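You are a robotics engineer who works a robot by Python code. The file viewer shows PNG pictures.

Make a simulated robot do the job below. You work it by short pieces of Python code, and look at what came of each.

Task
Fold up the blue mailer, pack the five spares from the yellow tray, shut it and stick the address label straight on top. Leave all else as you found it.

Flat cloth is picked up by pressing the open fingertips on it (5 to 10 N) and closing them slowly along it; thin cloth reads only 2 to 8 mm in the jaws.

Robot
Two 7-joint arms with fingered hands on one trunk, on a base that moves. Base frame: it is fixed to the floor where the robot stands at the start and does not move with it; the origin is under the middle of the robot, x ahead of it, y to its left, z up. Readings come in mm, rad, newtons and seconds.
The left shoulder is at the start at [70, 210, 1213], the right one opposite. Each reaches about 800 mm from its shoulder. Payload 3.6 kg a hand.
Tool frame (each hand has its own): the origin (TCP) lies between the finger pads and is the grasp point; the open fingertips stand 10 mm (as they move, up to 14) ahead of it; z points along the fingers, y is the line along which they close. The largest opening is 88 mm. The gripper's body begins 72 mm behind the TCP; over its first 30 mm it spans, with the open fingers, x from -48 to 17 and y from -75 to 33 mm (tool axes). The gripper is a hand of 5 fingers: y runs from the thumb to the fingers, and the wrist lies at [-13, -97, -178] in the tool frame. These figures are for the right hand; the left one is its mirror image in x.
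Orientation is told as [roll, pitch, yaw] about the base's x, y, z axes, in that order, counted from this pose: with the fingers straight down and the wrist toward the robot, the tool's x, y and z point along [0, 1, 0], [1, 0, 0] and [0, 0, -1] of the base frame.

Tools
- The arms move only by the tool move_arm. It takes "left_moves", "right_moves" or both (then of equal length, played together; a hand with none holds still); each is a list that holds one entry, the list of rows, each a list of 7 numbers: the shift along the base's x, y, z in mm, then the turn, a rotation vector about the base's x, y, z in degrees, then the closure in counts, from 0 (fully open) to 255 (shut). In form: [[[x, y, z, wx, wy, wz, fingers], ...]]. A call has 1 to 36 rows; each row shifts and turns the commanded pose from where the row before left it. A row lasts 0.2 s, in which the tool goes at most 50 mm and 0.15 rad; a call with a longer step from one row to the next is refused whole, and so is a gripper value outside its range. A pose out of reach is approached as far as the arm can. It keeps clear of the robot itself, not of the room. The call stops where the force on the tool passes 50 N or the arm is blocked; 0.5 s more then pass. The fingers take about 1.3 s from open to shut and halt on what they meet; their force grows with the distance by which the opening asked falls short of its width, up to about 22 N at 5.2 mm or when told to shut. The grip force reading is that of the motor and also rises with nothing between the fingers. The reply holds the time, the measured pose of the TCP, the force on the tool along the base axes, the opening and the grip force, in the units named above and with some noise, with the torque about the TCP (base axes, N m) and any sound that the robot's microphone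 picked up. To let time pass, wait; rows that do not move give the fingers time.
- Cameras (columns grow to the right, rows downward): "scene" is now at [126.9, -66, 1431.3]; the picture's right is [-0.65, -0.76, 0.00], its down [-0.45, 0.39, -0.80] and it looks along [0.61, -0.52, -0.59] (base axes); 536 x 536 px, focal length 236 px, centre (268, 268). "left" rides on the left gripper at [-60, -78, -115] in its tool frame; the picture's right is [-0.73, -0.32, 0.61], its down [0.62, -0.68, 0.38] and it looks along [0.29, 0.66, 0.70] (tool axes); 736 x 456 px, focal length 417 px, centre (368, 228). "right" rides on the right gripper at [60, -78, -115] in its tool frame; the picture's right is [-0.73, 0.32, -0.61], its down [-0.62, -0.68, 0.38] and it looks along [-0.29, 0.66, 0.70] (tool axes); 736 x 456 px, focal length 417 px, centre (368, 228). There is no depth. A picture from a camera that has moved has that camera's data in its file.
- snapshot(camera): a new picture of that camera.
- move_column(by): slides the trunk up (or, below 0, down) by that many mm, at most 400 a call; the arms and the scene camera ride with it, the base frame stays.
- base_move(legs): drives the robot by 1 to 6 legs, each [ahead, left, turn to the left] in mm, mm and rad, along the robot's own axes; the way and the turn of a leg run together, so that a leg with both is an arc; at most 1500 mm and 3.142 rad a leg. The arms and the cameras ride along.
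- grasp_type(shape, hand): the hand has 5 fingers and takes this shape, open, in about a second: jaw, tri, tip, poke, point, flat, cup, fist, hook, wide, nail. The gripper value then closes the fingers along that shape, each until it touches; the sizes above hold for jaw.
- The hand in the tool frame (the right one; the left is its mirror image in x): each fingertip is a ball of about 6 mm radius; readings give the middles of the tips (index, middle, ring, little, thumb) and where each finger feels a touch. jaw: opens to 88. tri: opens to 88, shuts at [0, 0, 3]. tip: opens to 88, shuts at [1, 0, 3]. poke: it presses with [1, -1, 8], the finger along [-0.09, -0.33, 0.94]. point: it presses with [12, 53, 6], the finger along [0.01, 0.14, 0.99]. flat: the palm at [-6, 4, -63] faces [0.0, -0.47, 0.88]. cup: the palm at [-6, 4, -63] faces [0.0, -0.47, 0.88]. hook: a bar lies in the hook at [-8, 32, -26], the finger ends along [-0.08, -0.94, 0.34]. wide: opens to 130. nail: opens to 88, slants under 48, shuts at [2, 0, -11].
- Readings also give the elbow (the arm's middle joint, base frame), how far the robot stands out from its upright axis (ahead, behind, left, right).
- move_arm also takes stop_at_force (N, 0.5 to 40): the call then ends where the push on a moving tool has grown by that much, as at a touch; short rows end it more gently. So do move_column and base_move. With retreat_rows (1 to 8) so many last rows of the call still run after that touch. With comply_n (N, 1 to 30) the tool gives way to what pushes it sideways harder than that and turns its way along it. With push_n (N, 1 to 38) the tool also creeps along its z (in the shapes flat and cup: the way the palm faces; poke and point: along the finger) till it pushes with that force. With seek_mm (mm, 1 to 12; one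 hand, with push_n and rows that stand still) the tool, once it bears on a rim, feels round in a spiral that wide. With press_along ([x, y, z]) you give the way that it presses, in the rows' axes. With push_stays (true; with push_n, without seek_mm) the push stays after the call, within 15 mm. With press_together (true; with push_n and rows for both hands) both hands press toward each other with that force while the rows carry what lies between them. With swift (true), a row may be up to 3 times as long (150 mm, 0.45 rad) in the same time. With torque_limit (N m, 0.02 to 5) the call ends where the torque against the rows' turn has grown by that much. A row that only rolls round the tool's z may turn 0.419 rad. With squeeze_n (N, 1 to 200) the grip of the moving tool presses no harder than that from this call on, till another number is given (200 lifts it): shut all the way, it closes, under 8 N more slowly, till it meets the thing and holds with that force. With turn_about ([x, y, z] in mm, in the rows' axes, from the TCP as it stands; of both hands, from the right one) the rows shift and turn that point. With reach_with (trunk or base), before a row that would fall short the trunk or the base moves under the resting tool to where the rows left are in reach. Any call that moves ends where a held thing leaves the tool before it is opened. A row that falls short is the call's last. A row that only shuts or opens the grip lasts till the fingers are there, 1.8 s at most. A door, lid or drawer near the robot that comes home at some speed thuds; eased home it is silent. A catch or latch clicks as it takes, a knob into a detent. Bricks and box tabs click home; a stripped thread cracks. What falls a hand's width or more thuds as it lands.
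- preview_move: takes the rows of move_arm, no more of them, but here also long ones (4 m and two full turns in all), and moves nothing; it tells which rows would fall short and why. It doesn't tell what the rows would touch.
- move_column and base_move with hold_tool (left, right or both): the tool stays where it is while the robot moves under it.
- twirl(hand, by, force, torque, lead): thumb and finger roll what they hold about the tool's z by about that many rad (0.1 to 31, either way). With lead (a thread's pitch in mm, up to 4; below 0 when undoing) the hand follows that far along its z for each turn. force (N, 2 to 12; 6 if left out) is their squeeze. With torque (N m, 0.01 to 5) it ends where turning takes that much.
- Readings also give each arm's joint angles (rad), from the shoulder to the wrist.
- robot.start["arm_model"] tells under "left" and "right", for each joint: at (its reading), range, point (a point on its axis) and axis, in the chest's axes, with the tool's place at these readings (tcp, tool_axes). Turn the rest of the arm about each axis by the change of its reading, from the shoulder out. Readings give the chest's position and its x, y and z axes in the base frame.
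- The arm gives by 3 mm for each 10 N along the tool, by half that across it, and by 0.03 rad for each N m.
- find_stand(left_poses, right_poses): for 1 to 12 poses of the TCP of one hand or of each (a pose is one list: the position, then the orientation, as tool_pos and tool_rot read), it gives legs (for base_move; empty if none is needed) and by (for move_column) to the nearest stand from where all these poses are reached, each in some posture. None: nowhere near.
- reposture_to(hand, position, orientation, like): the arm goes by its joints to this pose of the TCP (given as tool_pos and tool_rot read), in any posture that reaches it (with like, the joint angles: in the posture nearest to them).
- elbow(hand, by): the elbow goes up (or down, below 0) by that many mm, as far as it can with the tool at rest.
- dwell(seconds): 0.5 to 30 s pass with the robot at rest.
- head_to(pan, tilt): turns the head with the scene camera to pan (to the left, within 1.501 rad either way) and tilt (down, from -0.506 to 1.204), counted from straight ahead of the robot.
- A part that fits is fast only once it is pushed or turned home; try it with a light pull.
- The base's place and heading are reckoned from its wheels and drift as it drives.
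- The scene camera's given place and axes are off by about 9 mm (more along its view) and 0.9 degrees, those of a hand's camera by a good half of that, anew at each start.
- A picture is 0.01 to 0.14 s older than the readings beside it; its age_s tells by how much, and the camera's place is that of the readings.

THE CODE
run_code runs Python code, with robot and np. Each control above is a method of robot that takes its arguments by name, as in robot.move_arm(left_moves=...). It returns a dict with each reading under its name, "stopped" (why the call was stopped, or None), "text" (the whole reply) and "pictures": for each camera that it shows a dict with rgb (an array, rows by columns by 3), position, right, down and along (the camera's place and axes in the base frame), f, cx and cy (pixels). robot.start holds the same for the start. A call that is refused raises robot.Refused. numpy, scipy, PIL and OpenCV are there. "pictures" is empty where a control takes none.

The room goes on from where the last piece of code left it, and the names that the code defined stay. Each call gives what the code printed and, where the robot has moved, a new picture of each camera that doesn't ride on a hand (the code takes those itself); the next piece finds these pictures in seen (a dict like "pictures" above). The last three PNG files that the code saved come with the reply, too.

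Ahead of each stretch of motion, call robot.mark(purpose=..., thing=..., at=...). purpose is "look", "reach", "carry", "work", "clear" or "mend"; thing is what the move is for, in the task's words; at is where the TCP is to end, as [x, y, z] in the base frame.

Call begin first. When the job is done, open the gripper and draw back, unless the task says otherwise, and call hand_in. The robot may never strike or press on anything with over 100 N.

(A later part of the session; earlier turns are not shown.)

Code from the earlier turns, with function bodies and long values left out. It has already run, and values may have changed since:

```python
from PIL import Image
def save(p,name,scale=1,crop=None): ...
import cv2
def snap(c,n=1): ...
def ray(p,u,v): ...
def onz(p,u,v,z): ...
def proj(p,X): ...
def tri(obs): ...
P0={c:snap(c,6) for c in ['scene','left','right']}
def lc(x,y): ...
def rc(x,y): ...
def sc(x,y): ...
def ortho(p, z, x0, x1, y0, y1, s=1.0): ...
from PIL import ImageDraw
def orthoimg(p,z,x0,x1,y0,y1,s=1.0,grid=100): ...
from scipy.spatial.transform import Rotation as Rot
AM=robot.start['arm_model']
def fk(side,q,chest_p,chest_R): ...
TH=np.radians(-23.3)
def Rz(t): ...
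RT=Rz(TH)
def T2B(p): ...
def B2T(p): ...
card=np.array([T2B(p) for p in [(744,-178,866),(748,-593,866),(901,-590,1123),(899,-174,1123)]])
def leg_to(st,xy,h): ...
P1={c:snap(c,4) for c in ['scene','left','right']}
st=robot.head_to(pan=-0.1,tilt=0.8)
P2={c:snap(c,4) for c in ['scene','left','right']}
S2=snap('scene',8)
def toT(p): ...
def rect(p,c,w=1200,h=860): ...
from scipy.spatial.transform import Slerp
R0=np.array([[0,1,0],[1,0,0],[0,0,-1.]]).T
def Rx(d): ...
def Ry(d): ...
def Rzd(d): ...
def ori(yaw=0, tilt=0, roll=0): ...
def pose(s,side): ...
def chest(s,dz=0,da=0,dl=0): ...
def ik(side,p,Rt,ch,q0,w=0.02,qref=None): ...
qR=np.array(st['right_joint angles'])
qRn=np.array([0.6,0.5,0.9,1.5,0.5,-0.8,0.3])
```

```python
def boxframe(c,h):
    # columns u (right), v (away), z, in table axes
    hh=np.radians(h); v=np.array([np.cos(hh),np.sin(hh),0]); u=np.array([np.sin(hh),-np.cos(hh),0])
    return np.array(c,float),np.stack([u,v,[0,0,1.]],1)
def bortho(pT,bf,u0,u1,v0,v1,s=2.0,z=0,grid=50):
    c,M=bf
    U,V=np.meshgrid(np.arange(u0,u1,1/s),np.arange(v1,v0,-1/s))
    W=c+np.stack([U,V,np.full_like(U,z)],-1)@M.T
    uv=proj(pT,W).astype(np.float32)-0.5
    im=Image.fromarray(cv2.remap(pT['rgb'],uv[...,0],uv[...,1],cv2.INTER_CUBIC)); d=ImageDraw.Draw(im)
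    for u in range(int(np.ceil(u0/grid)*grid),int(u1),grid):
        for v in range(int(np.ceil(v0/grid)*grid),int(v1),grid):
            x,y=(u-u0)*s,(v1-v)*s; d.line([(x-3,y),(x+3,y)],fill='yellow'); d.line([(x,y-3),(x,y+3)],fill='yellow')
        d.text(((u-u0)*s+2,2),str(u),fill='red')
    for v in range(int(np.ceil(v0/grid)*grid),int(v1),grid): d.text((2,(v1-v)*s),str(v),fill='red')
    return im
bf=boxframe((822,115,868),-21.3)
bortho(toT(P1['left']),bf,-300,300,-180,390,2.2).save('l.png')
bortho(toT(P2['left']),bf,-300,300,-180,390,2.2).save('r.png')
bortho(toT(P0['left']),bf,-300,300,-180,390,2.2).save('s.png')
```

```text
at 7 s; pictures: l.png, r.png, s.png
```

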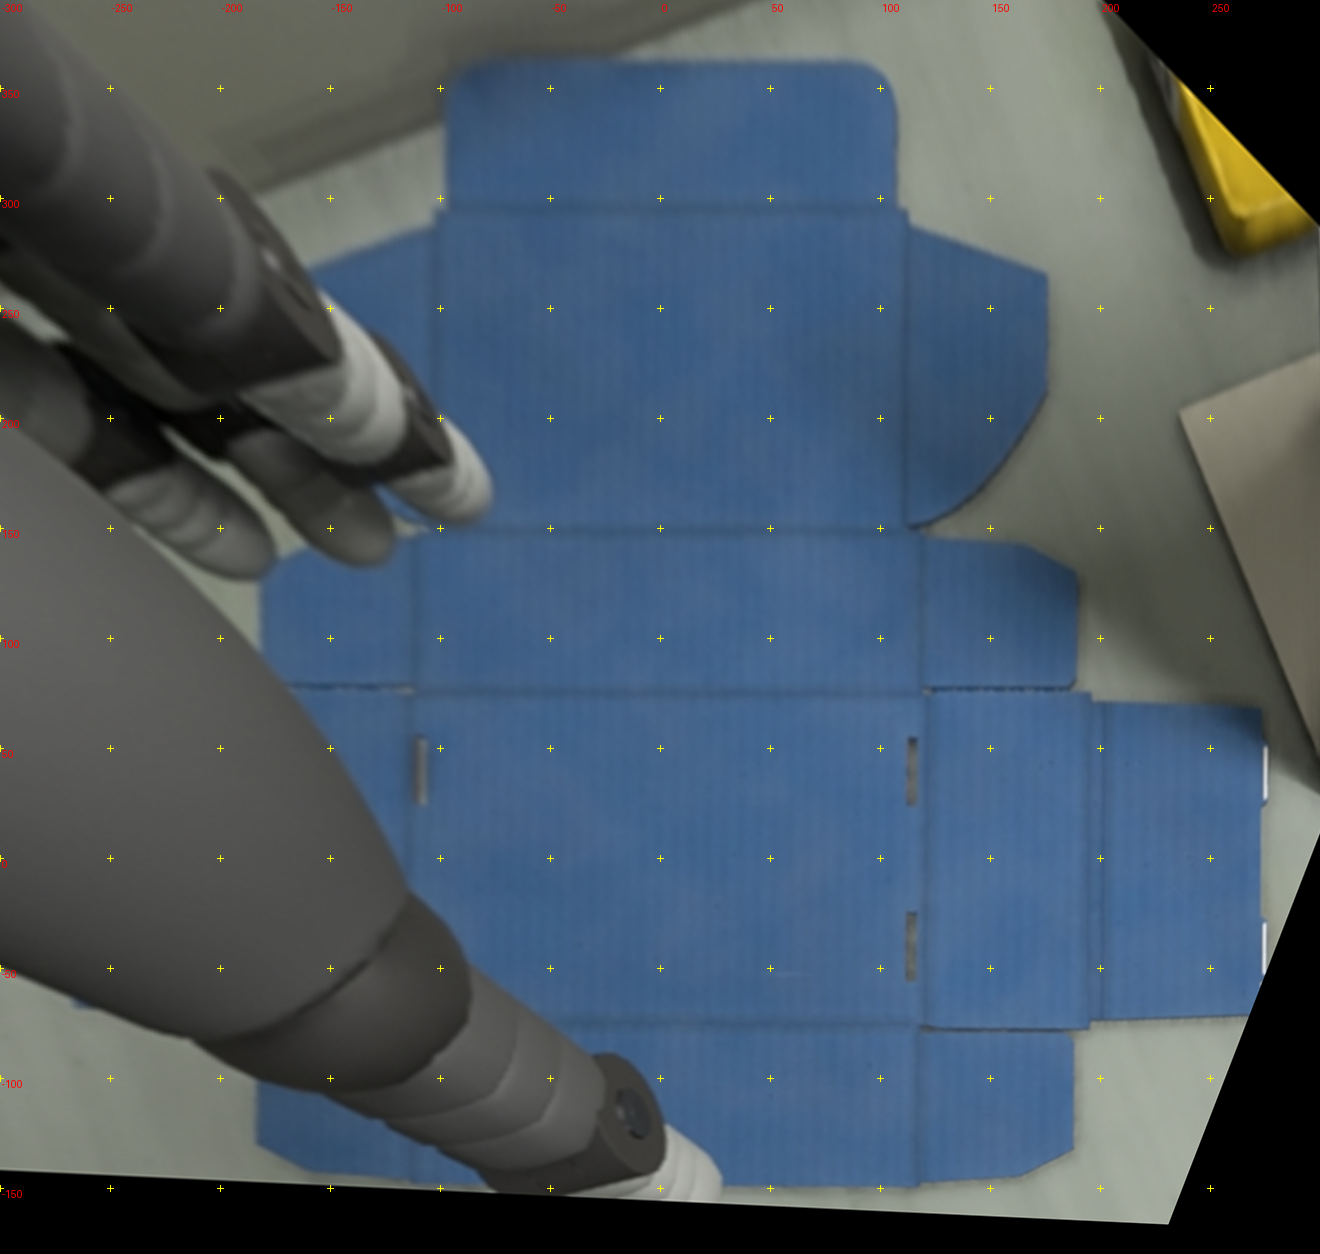

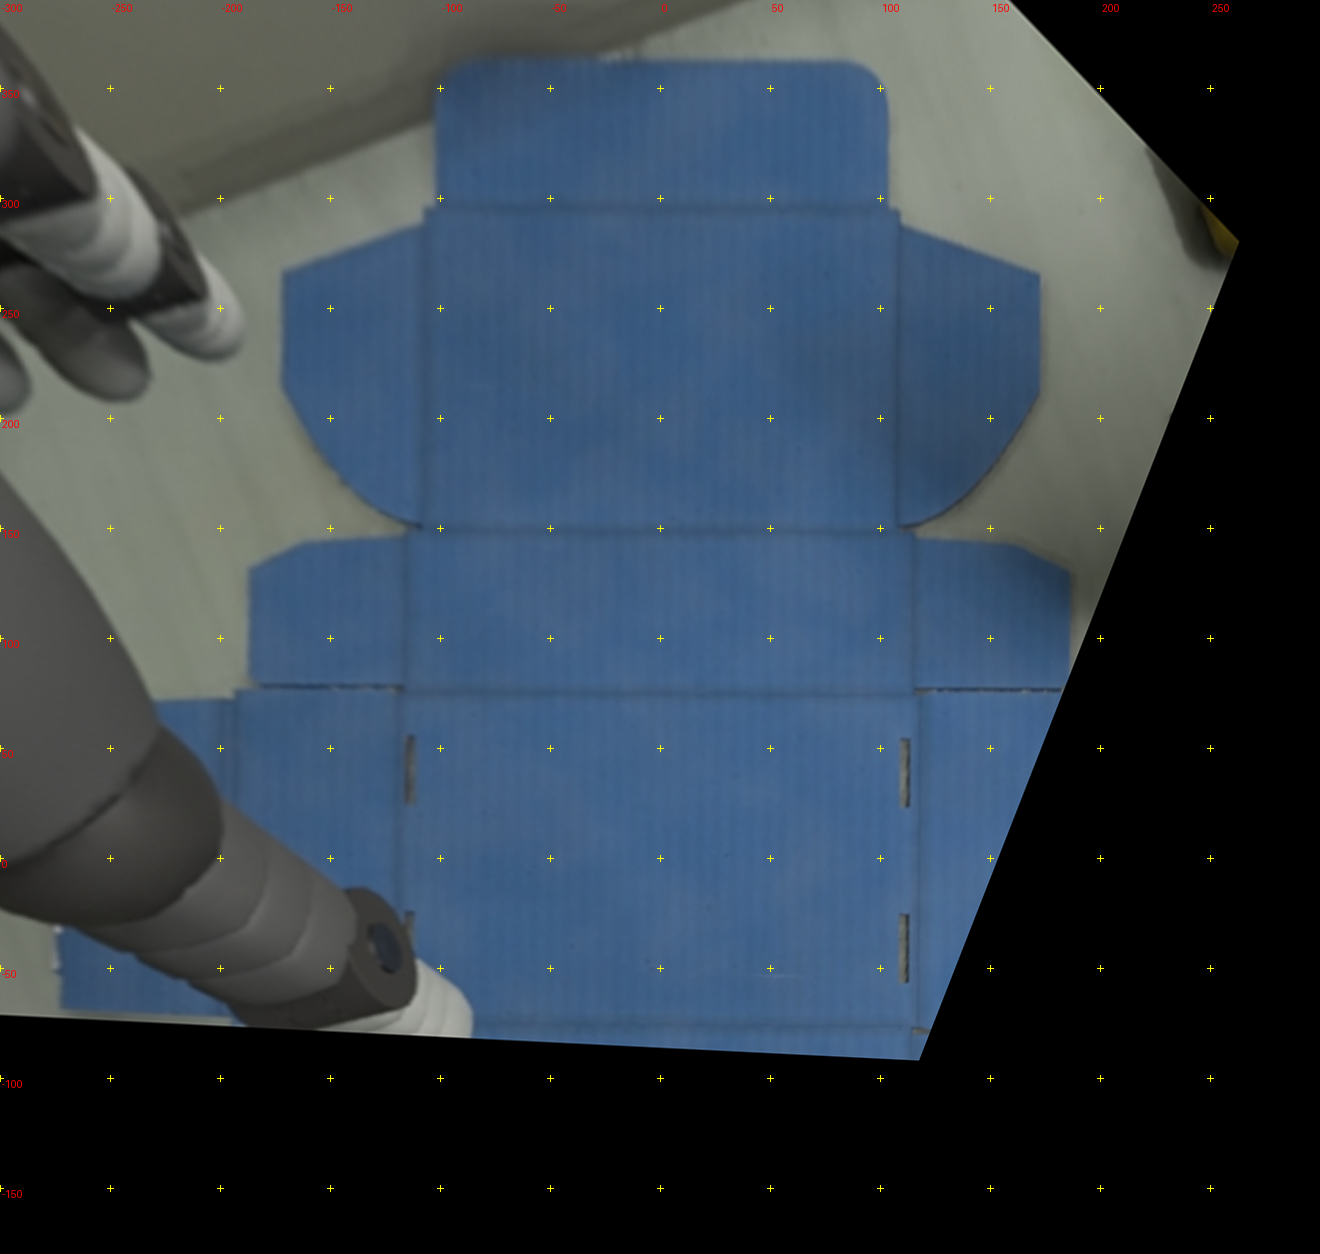

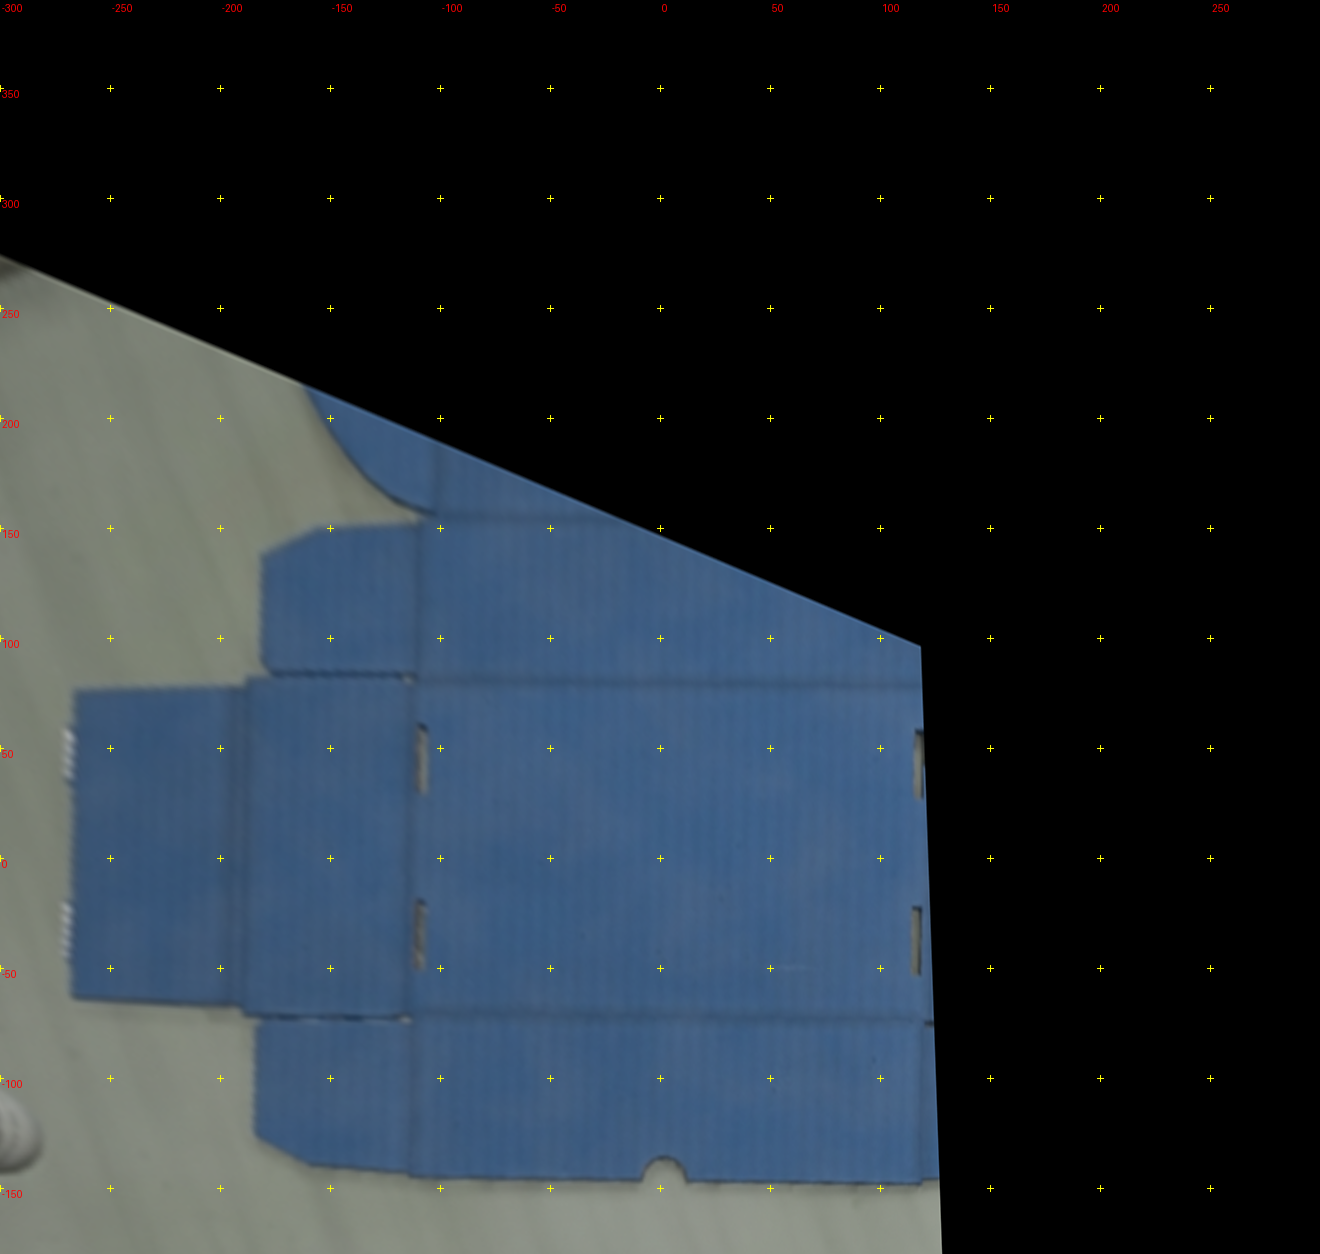

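```python
from scipy.interpolate import CubicSpline, PchipInterpolator
from scipy.spatial.transform import RotationSpline
GR={'left':0,'right':0}
def rows_from(p0,Rm0,ps,Rs,gs):
    rows=[];p=np.array(p0,float);Rm=Rm0
    for pi,Ri,g in zip(ps,Rs,gs):
        d=RT@(pi-p); w=RT@Rot.from_matrix(Ri@Rm.T).as_rotvec(degrees=True)
        rows.append([float(x) for x in d]+[float(x) for x in w]+[float(np.clip(g,0,255))]); p=np.array(pi,float);Rm=Ri
    return rows
def path(p0,Rm0,g0,wps,n=None,vmax=42,wmax=7.5,ease=True):
    # wps: list of (p,R,g); smooth curve through them; returns samples
    P=np.array([p0]+[w[0] for w in wps],float); Rs=Rot.from_matrix(np.array([Rm0]+[w[1] for w in wps])); G=np.array([g0]+[w[2] for w in wps],float)
    seg=[max(np.linalg.norm(P[i+1]-P[i])/vmax,np.degrees((Rs[i+1]*Rs[i].inv()).magnitude())/wmax,0.05) for i in range(len(wps))]
    t=np.r_[0,np.cumsum(seg)]
    cs=PchipInterpolator(t,P); sl=Slerp(t,Rs)
    def samp(n):
        x=np.arange(1,n+1)/n
        if ease and n>=4:
            wts=np.ones(n); wts[0]=0.55; wts[-1]=0.45
            if n>=8: wts[-2]=0.8
            x=np.cumsum(wts)/wts.sum()
        tt=np.clip(x*t[-1],0,t[-1]); return cs(tt),sl(tt).as_matrix(),np.interp(tt,t,G)
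    if n is None:
        n=max(1,int(np.ceil(t[-1])))
        while True:
            ps,Rm,gs=samp(n); r=np.array(rows_from(p0,Rm0,ps,Rm,gs))
            if np.linalg.norm(r[:,:3],axis=1).max()<=min(49,vmax*1.16) and np.linalg.norm(r[:,3:6],axis=1).max()<=min(8.5,wmax*1.13): break
            n+=1
    return samp(n)
def mkrows(L=None,R=None,n=None,start=None,**kw):
    W={'left':L,'right':R}; W={k:v for k,v in W.items() if v}
    S0={k:(start[k] if start and k in start else pose(st,k)) for k in W}
    if n is None: n=max(len(path(*S0[k],GR[k],W[k],**kw)[0]) for k in W)
    return {k+'_moves':[rows_from(*S0[k],*path(*S0[k],GR[k],W[k],n=n,**kw))] for k in W}
def rep(s=None,extra=False):
    s=s or st
    print('t',s['time_s'],'stopped:',s['stopped'])
    for k in ['left','right']:
        p,Rm=pose(s,k); e=Rot.from_matrix(Rm@R0.T).as_euler('xyz',degrees=True)
        print(' ',k,p,'yaw %.1f tilt %.1f roll %.1f'%(e[2],-e[1],e[0]),'F',B2T(s[k+'_contact_force']),'gap',s[k+'_finger_gap'],'gf',s[k+'_grasp_force'],'q',np.round(s[k+'_joint angles'],2).tolist())
    known=('time_s','left_tool','right_tool','left_contact','right_contact','left_wrist','right_wrist','left_finger_gap','right_finger_gap','left_grasp_force','right_grasp_force','left_shape','right_shape','left_joint','right_joint','left_elbow','right_elbow','trunk travel','robot x','stands out','chest','head pan','left_fingertips','right_fingertips')
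    for line in s['text'].split('\n'):
        if not line.startswith(known): print('  >',line)
LOG=[]
def run(m,quiet=False,**kw):
    global st
    st=robot.move_arm(**m,**kw); LOG.append(st)
    for k in ['left','right']:
        if k+'_moves' in m: GR[k]=m[k+'_moves'][0][-1][6]
    if not quiet: rep()
    return st
def prev(m):
    r=robot.preview_move(**m); print(r['text']); return r
def mark(purpose,thing,p): robot.mark(purpose=purpose,thing=thing,at=[round(float(v),1) for v in T2B(p)])
ZT=866
BC=np.array([821.6,116,ZT]);BH=-21.6
def B(u,v,z=0):
    c,M=boxframe(BC,BH); return c+M@np.array([u,v,z],float)
def Bi(p):
    c,M=boxframe(BC,BH); return M.T@(np.asarray(p)-c)
def O(yaw=0,tilt=0,roll=0): return ori(yaw+BH,tilt,roll)
m=mkrows(L=[(B(-55,-150,45),O(0,15),130)],R=[(B(110,-40,130),O(58),0),(B(52,5,35),O(62),0)])
print(len(m['left_moves'][0]))
r=prev(m); print(r.keys())
```

```text
14
right hand would fall short: row 12, 13, 14 (row 12: joint 1, 2 at its end (1 is at the shoulder); short by 39.0 mm and 0.017 rad; another posture of the arm reaches the last pose; with reach_with the robot looks for a place from which the rows are in reach)
left fingertips at the last pose, as now bent (base frame): [[762.0, -110.0, 923.0], [773.0, -101.0, 922.0], [782.0, -91.0, 925.0], [787.0, -77.0, 940.0], [698.0, -39.0, 899.0]]
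right fingertips at the last pose, as now bent (base frame): [[812.0, -238.0, 900.0], [817.0, -251.0, 899.0], [821.0, -265.0, 902.0], [823.0, -278.0, 918.0], [719.0, -272.0, 901.0]]
dict_keys(['stopped', 'text', 'right hand would fall short', 'left fingertips at the last pose, as now bent (base frame)', 'right fingertips at the last pose, as now bent (base frame)', 'pictures'])
at 7 s; pictures: scene
```

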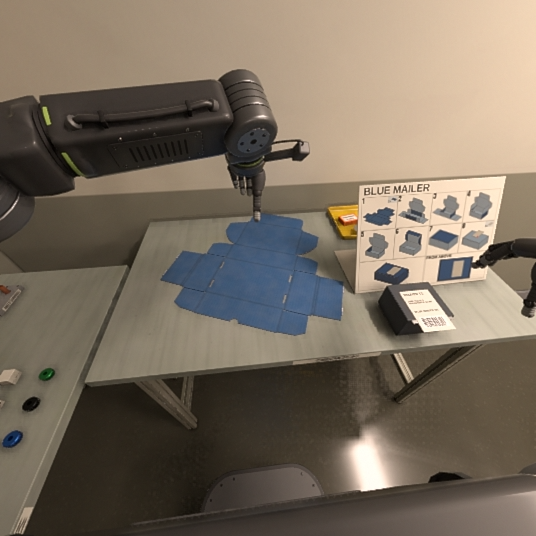

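```python
def handpts(side,p,Rm):
    s=1 if side=='right' else -1
    loc=np.array([[5,55,9],[-36,55,-10],[0,-57,9],[60,-78,-115],[80,-78,-115],[-48,62,-60],[20,62,-60],[-13,-97,-178]],float); loc[:,0]*=s
    return p+loc@Rm.T
ch=chest(st)
for tgt,o in [((660,-20,1060),ori(40)),((600,-60,1100),ori(40)),((740,20,1000),ori(40))]:
    q,e,mg,pts=ik('right',np.array(tgt,float),o,ch,[0.9,0.6,-1.1,1.5,1.2,-1.1,-0.6])
    print(tgt,np.round(q,2).tolist(),e)
    for s in np.linspace(0,1,9):
        qq=qR+(q-qR)*s; t,Rm,pts,ax=fk('right',qq,*ch); h=handpts('right',t,Rm)
        print('  ',round(s,2),t,'elbow',pts[3],'wrist',pts[5],'amax %.0f zmin %.0f'%(h[:,0].max(),h[:,2].min()))
```

```text
(660, -20, 1060) [1.39, 1.1, -1.28, 2.22, 1.32, -1.13, 0.44] 1.6373160158084193e-13
   0.0 [ 542.8 -280.6 1122.1] elbow [ 194.7 -367.9 1169.9] wrist [ 446.  -293.3 1299.9] amax 605 zmin 1113
   0.12 [ 564.3 -253.3 1099.1] elbow [ 215.9 -366.4 1137. ] wrist [ 464.9 -292.1 1271.6] amax 628 zmin 1089
   0.25 [ 588.9 -214.8 1083.7] elbow [ 246.5 -363.4 1111.8] wrist [ 490.2 -277.9 1249.4] amax 655 zmin 1072
   0.38 [ 612.1 -169.1 1076.1] elbow [ 283.6 -359.2 1097. ] wrist [ 518.1 -252.4 1235.4] amax 683 zmin 1063
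   0.5 [ 630.6 -121.1 1074.1] elbow [ 323.5 -354.2 1094.1] wrist [ 544.3 -218.4 1229.8] amax 705 zmin 1060
   0.62 [ 642.6  -76.8 1073.9] elbow [ 362.4 -348.7 1103.7] wrist [ 565.4 -180.3 1230.3] amax 721 zmin 1059
   0.75 [ 649.5  -41.8 1072.2] elbow [ 396.5 -343.4 1124.7] wrist [ 579.9 -143.1 1233.6] amax 729 zmin 1058
   0.88 [ 654.2  -21.6 1067.2] elbow [ 422.5 -338.8 1155.2] wrist [ 588.7 -112.1 1236.5] amax 734 zmin 1055
   1.0 [ 660.  -20. 1060.] elbow [ 437.9 -335.3 1192.4] wrist [ 593.9  -92.  1237.8] amax 738 zmin 1051
(600, -60, 1100) [1.35, 1.33, -1.06, 2.4, 1.51, -1.2, 0.39] 1.540927459239856e-13
   0.0 [ 542.8 -280.6 1122.1] elbow [ 194.7 -367.9 1169.9] wrist [ 446.  -293.3 1299.9] amax 605 zmin 1113
   0.12 [ 563.  -242.5 1108.1] elbow [ 221.1 -369.1 1144. ] wrist [ 464.4 -281.6 1281. ] amax 628 zmin 1097
   0.25 [ 581.2 -200.3 1102.4] elbow [ 252.4 -369.2 1128.4] wrist [ 484.6 -261.4 1270. ] amax 650 zmin 1090
   0.38 [ 594.6 -158.4 1102.2] elbow [ 285.  -368.6 1123.4] wrist [ 503.2 -235.6 1266. ] amax 668 zmin 1088
   0.5 [ 602.1 -120.9 1104.3] elbow [ 315.5 -367.5 1128.3] wrist [ 517.7 -207.8 1267. ] amax 678 zmin 1090
   0.62 [ 604.8  -91.  1106. ] elbow [ 341.2 -366.5 1141.5] wrist [ 527.3 -181.1 1270.4] amax 682 zmin 1092
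   0.75 [ 604.2  -70.7 1105.8] elbow [ 360.  -365.7 1160.5] wrist [ 532.5 -158.5 1274. ] amax 682 zmin 1093
   0.88 [ 602.3  -60.6 1103.6] elbow [ 370.9 -365.5 1182.7] wrist [ 534.3 -141.7 1276.6] amax 681 zmin 1092
   1.0 [ 600.  -60. 1100.] elbow [ 374.  -366.  1205.3] wrist [ 533.9 -132.  1277.8] amax 678 zmin 1091
(740, 20, 1000) [1.27, 0.83, -1.3, 1.88, 1.18, -1.06, 0.36] 3.76228404167902e-13
   0.0 [ 542.8 -280.6 1122.1] elbow [ 194.7 -367.9 1169.9] wrist [ 446.  -293.3 1299.9] amax 605 zmin 1113
   0.12 [ 564.1 -272.5 1089.8] elbow [ 207.9 -363.  1131. ] wrist [ 463.9 -309.6 1262.2] amax 625 zmin 1080
   0.25 [ 593.7 -246.2 1059.7] elbow [ 234.4 -355.7 1095.6] wrist [ 492.9 -308.5 1224.4] amax 656 zmin 1049
   0.38 [ 628.2 -202.5 1037. ] elbow [ 272.8 -346.2 1068.8] wrist [ 531.2 -288.1 1193.2] amax 694 zmin 1026
   0.5 [ 661.7 -146.  1023.6] elbow [ 319.7 -334.6 1054.8] wrist [ 573.2 -249.8 1173.7] amax 734 zmin 1011
   0.62 [ 689.   -84.6 1017.3] elbow [ 370.7 -321.6 1056.1] wrist [ 611.9 -198.3 1166.6] amax 767 zmin 1004
   0.75 [ 708.2  -29.  1013.4] elbow [ 420.3 -308.  1073.9] wrist [ 641.6 -141.5 1168.4] amax 790 zmin 1000
   0.88 [ 722.8    9.3 1007.4] elbow [ 463.3 -294.6 1107.2] wrist [ 661.1  -89.4 1173.4] amax 805 zmin 995
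   1.0 [ 740.   20. 1000.] elbow [ 495.1 -282.3 1153.5] wrist [ 673.9  -52.  1177.8] amax 818 zmin 991
at 7 s; pictures: none, as the robot has not moved
```

```python
mark("reach","front wall of the blue mailer",B(-55,-150,45))
st=robot.grasp_type(shape="nail",hand="left")
print(st['left_fingertips'],st['left_finger_gap'])
run(mkrows(L=[(B(-55,-150,45),O(0,15),125)]))
print(st['left_fingertips'])
mark("reach","floor of the blue mailer",B(52,5,50))
def repost(side,p,Rm,like=None):
    global st
    kw=dict(hand=side,position=[float(x) for x in T2B(p)],orientation=[float(x) for x in Rot.from_matrix(RT@Rm@R0.T).as_euler('xyz')])
    if like is not None: kw['like']=[float(x) for x in like]
    st=robot.reposture_to(**kw); rep()
q,e,mg,pts=ik('right',B(52,5,50),O(62),chest(st),[1.0,0.6,-1.1,1.5,1.2,-1.1,-0.2]); print(q,e)
for s in np.linspace(0,1,9):
    qq=qR+(q-qR)*s; t,Rm,pts,ax=fk('right',qq,*ch); h=handpts('right',t,Rm)
    print('  ',round(s,2),t,'elbow',pts[3],'wrist',pts[5],'amax %.0f zmin %.0f'%(h[:,0].max(),h[:,2].min()))
qRhold=q
P3={c:snap(c,4) for c in ['left']}
save(P3['left'],'l.png',2)
```

```text
[[-0.1, 47.6, 1.7], [8.7, -3.9, -35.6], [21.1, -7.4, -42.5], [30.2, -7.6, -47.2], [-0.1, -50.3, 0.8]] 85.7
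t 10.3 stopped: None
  left [701.9 221.4 911. ] yaw -21.6 tilt 14.6 roll -0.2 F [0.3 0.3 0.5] gap 44.7 gf 0.0 q [1.61, 0.73, -2.17, 2.12, 0.19, -0.91, 1.73]
  right [ 544.2 -281.7 1120.9] yaw 0.0 tilt -0.1 roll 0.0 F [-0.5  0.6 -0.2] gap 87.4 gf 0.1 q [-1.09, 1.18, 1.56, 2.32, 1.51, -1.41, 0.36]
  > left joints allow a turn about the tool's z of: [5.934, -1.396]
[[-1.1, 28.7, -11.5], [7.7, -2.8, -39.6], [20.4, -6.0, -46.4], [30.5, -7.2, -52.2], [-0.6, -29.0, -10.9]]
[ 1.1  0.5 -1.3  1.5  1.1 -1.   0.2] 3.172572577223944e-13
   0.0 [ 542.8 -280.6 1122.1] elbow [ 194.7 -367.9 1169.9] wrist [ 446.  -293.3 1299.9] amax 605 zmin 1113
   0.12 [ 562.2 -296.5 1080.4] elbow [ 198.5 -358.8 1125.1] wrist [ 460.5 -331.3 1252.4] amax 624 zmin 1071
   0.25 [ 592.6 -287.1 1030.7] elbow [ 219.2 -345.9 1080. ] wrist [ 488.5 -346.8 1194.3] amax 654 zmin 1022
   0.38 [ 634.  -248.2  983.4] elbow [ 256.6 -329.  1041.3] wrist [ 532.9 -333.1 1137.5] amax 696 zmin 975
   0.5 [ 680.4 -182.9  948.2] elbow [ 307.7 -308.3 1015.6] wrist [ 588.8 -289.3 1094.5] amax 746 zmin 938
   0.62 [ 722.5 -101.8  928.2] elbow [ 367.1 -284.6 1007.4] wrist [ 645.3 -221.6 1072.5] amax 797 zmin 919
   0.75 [754.4 -21.6 919.3] elbow [ 428.2 -258.9 1019.2] wrist [ 691.5 -141.9 1070. ] amax 836 zmin 909
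   0.88 [778.9  39.5 915.2] elbow [ 484.2 -232.7 1050.5] wrist [ 722.4  -65.3 1079.5] amax 863 zmin 904
   1.0 [807.9  66.  916.1] elbow [ 529.4 -207.1 1098.8] wrist [ 742.4   -6.6 1093.8] amax 886 zmin 907
at 10 s; pictures: scene, l.png
```

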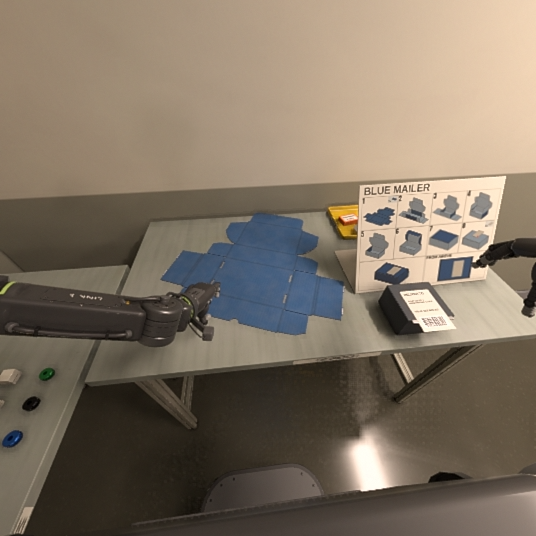

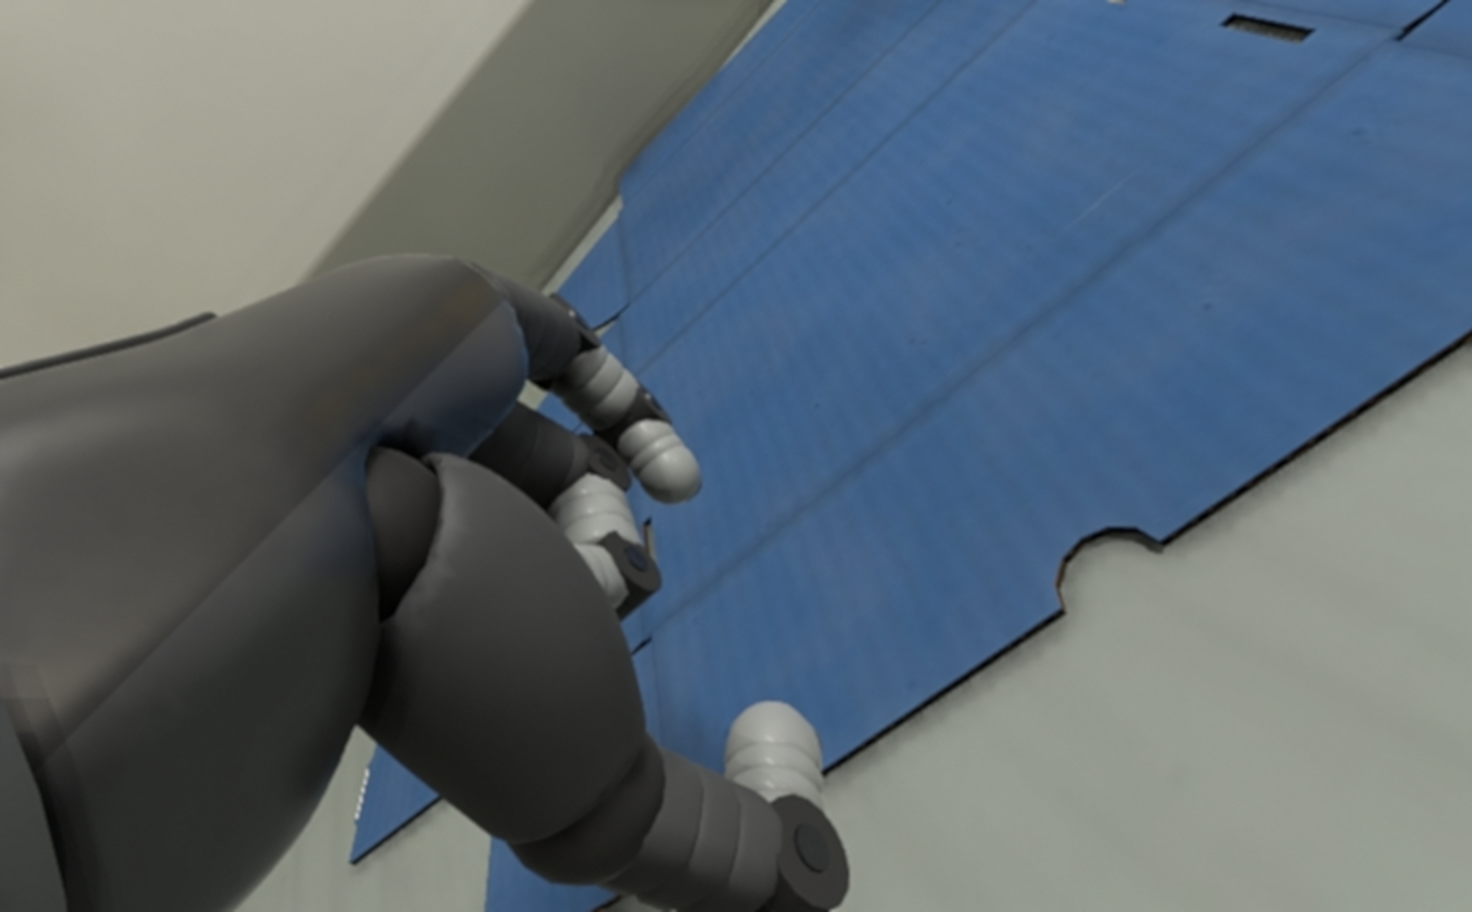

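```python
q,e,mg,pts=ik('right',np.array([775,40,1000.]),O(62),chest(st),[1.2,0.7,-1.3,1.7,1.2,-1.1,0.3])
repost('right',np.array([775,40,1000.]),O(62),like=q)
P3['right']=snap('right',4)
run(mkrows(R=[(B(52,5,24),O(62),0)]))
P4={'right':snap('right',4)}
run(mkrows(R=[(B(52,5,0),O(62),0)],n=8,ease=False),stop_at_force=4)
print(st['right_fingertips'])
save(P3['right'],'r.png',2)
P5={c:snap(c,4) for c in ['left','right','scene']}
save(P5['right'],'r2.png',2)
```

```text
t 14.8 stopped: None
  left [701.7 222.4 912.4] yaw -21.6 tilt 14.6 roll -0.2 F [-0.1  0.7  0.8] gap 44.7 gf 0.1 q [1.61, 0.73, -2.17, 2.13, 0.19, -0.91, 1.72]
  right [ 774.5   40.  1000.2] yaw 40.2 tilt -0.2 roll 0.0 F [ 0.3 -0.3  0. ] gap 87.9 gf 0.1 q [1.35, 0.72, -1.37, 1.72, 1.22, -1.03, 0.32]
t 16.0 stopped: None
  left [701.5 222.4 912.5] yaw -21.6 tilt 14.6 roll -0.2 F [ 0.2 -0.  -0.6] gap 44.7 gf 0.0 q [1.61, 0.73, -2.17, 2.13, 0.19, -0.91, 1.72]
  right [803.8  65.8 890.4] yaw 40.7 tilt 0.1 roll 0.2 F [ 0.8 -0.4  0.5] gap 87.9 gf 0.2 q [1.18, 0.56, -1.42, 1.45, 1.11, -0.83, 0.23]
  > right joints allow a turn about the tool's z of: [2.094, -1.222]
t 18.2 stopped: stopped in row 8 (right hand): the force on the tool changed by as much as was asked; the commanded pose now lies on the row's line, as far along as the tool got
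  left [701.8 222.4 912.2] yaw -21.6 tilt 14.6 roll -0.3 F [ 0.1 -1.4  0.7] gap 44.7 gf 0.1 q [1.61, 0.73, -2.17, 2.13, 0.19, -0.91, 1.73]
  right [811.   66.8 871.7] yaw 40.7 tilt 0.4 roll 0.0 F [ 0.6 -0.8  1.1] gap 87.4 gf 0.0 q [1.16, 0.53, -1.44, 1.38, 1.11, -0.78, 0.2]
  > right_touch: [-, [-8.0, 52.0, 10.2], -, -, -]
  > right joints allow a turn about the tool's z of: [2.094, -1.047]
  > stopped in row 8 (right hand): the force on the tool changed by as much as was asked; the commanded pose now lies on the row's line, as far along as the tool got
[[5.2, 48.8, 2.5], [-9.5, 48.8, 4.0], [-22.4, 49.7, 0.2], [-36.2, 47.7, -16.1], [-0.5, -50.7, 0.9]]
at 18 s; pictures: scene, r.png, r2.png
```

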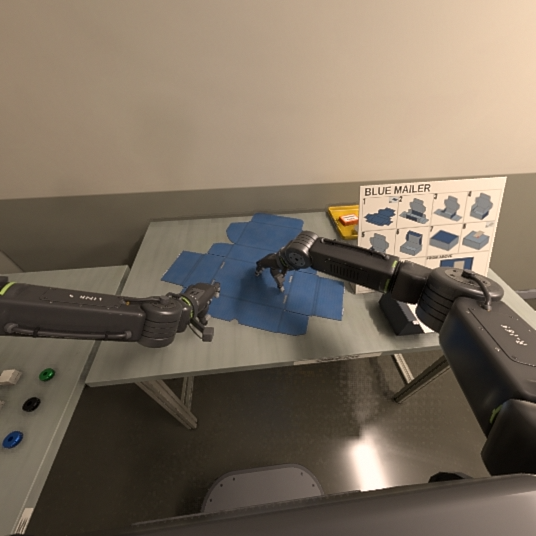

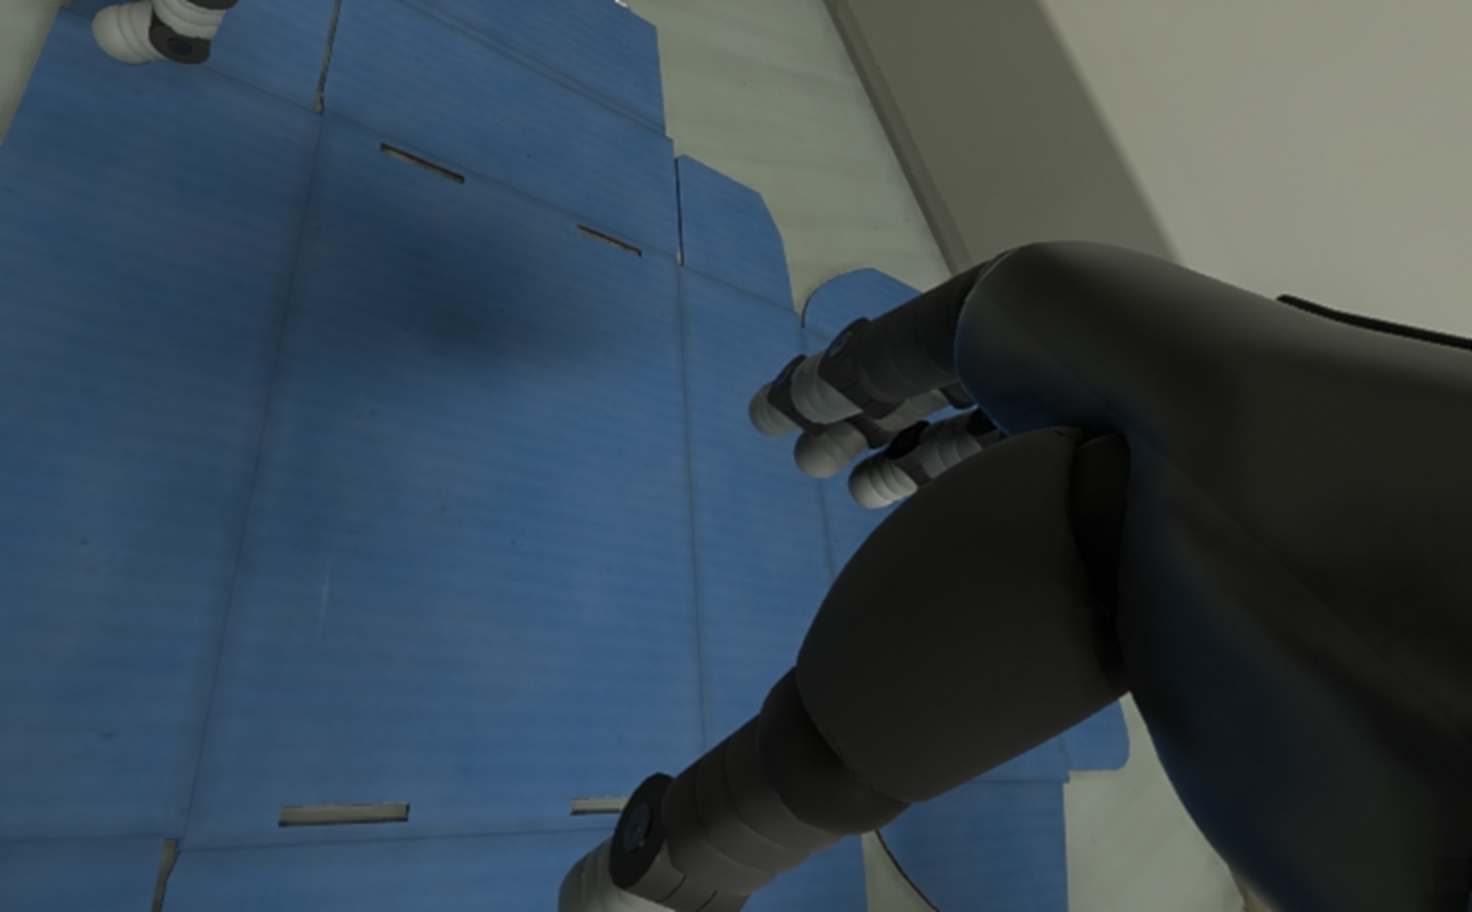

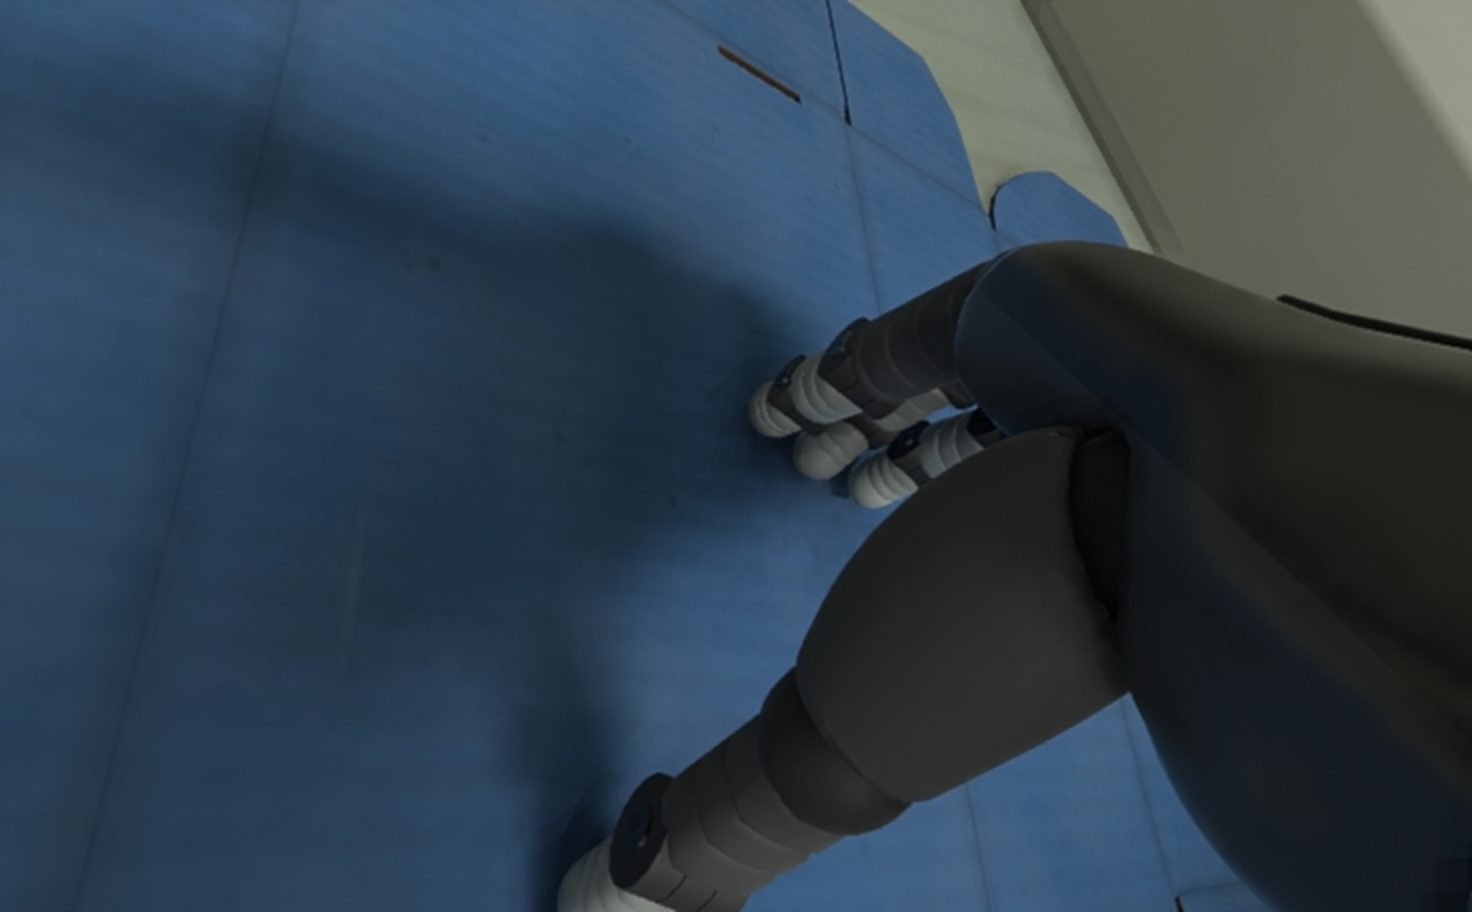

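```python
ZC=861.9
def corr(p,e):
    q=dict(p); A=np.stack([p['right'],p['down'],p['along']],1).astype(float)
    U,_,Vt=np.linalg.svd(A); A=U@Vt
    q['position']=np.asarray(p['position'],float)+A@e[:3]
    A=A@Rot.from_rotvec(np.radians(e[3:6])).as_matrix()
    q['right'],q['down'],q['along']=A.T
    return q
S5=snap('scene',8)
save(S5,'s.png',6,(150,205,360,345))
save(S2,'s2.png',6,(150,205,360,345))
obs=[]
def add(cam,p,sc_,d,off=(0,0)):
    for k,(x,y) in d.items(): obs.append((cam,toT(p),k,off[0]+x/sc_,off[1]+y/sc_))
add('left',P2['left'],2,dict(A=(1383,758),B=(1302.5,559),D=(843,666),F=(1284,477),G=(830,604),dR=(1270,125),dL=(744,375),lR=(1129,152),lL=(815,307)))
add('left',P3['left'],2,dict(A=(1268,27),E=(1398,40),N1=(1063,611),N2=(1163,543),iLF=(351,861),H=(650,638)))
add('right',P3['right'],2,dict(A=(344,814),C=(422,163),D=(610,240),E=(171,840),H=(319,112),G=(681,265),iLR=(657,26),lR=(1069,783)))
add('right',P2['right'],2,dict(iRF=(145,320),iRR=(423,242),dR=(574,59)))
add('right',P5['right'],2,dict(D=(759,74),G=(849,124)))
```

```text
at 18 s; pictures: s.png, s2.png
```

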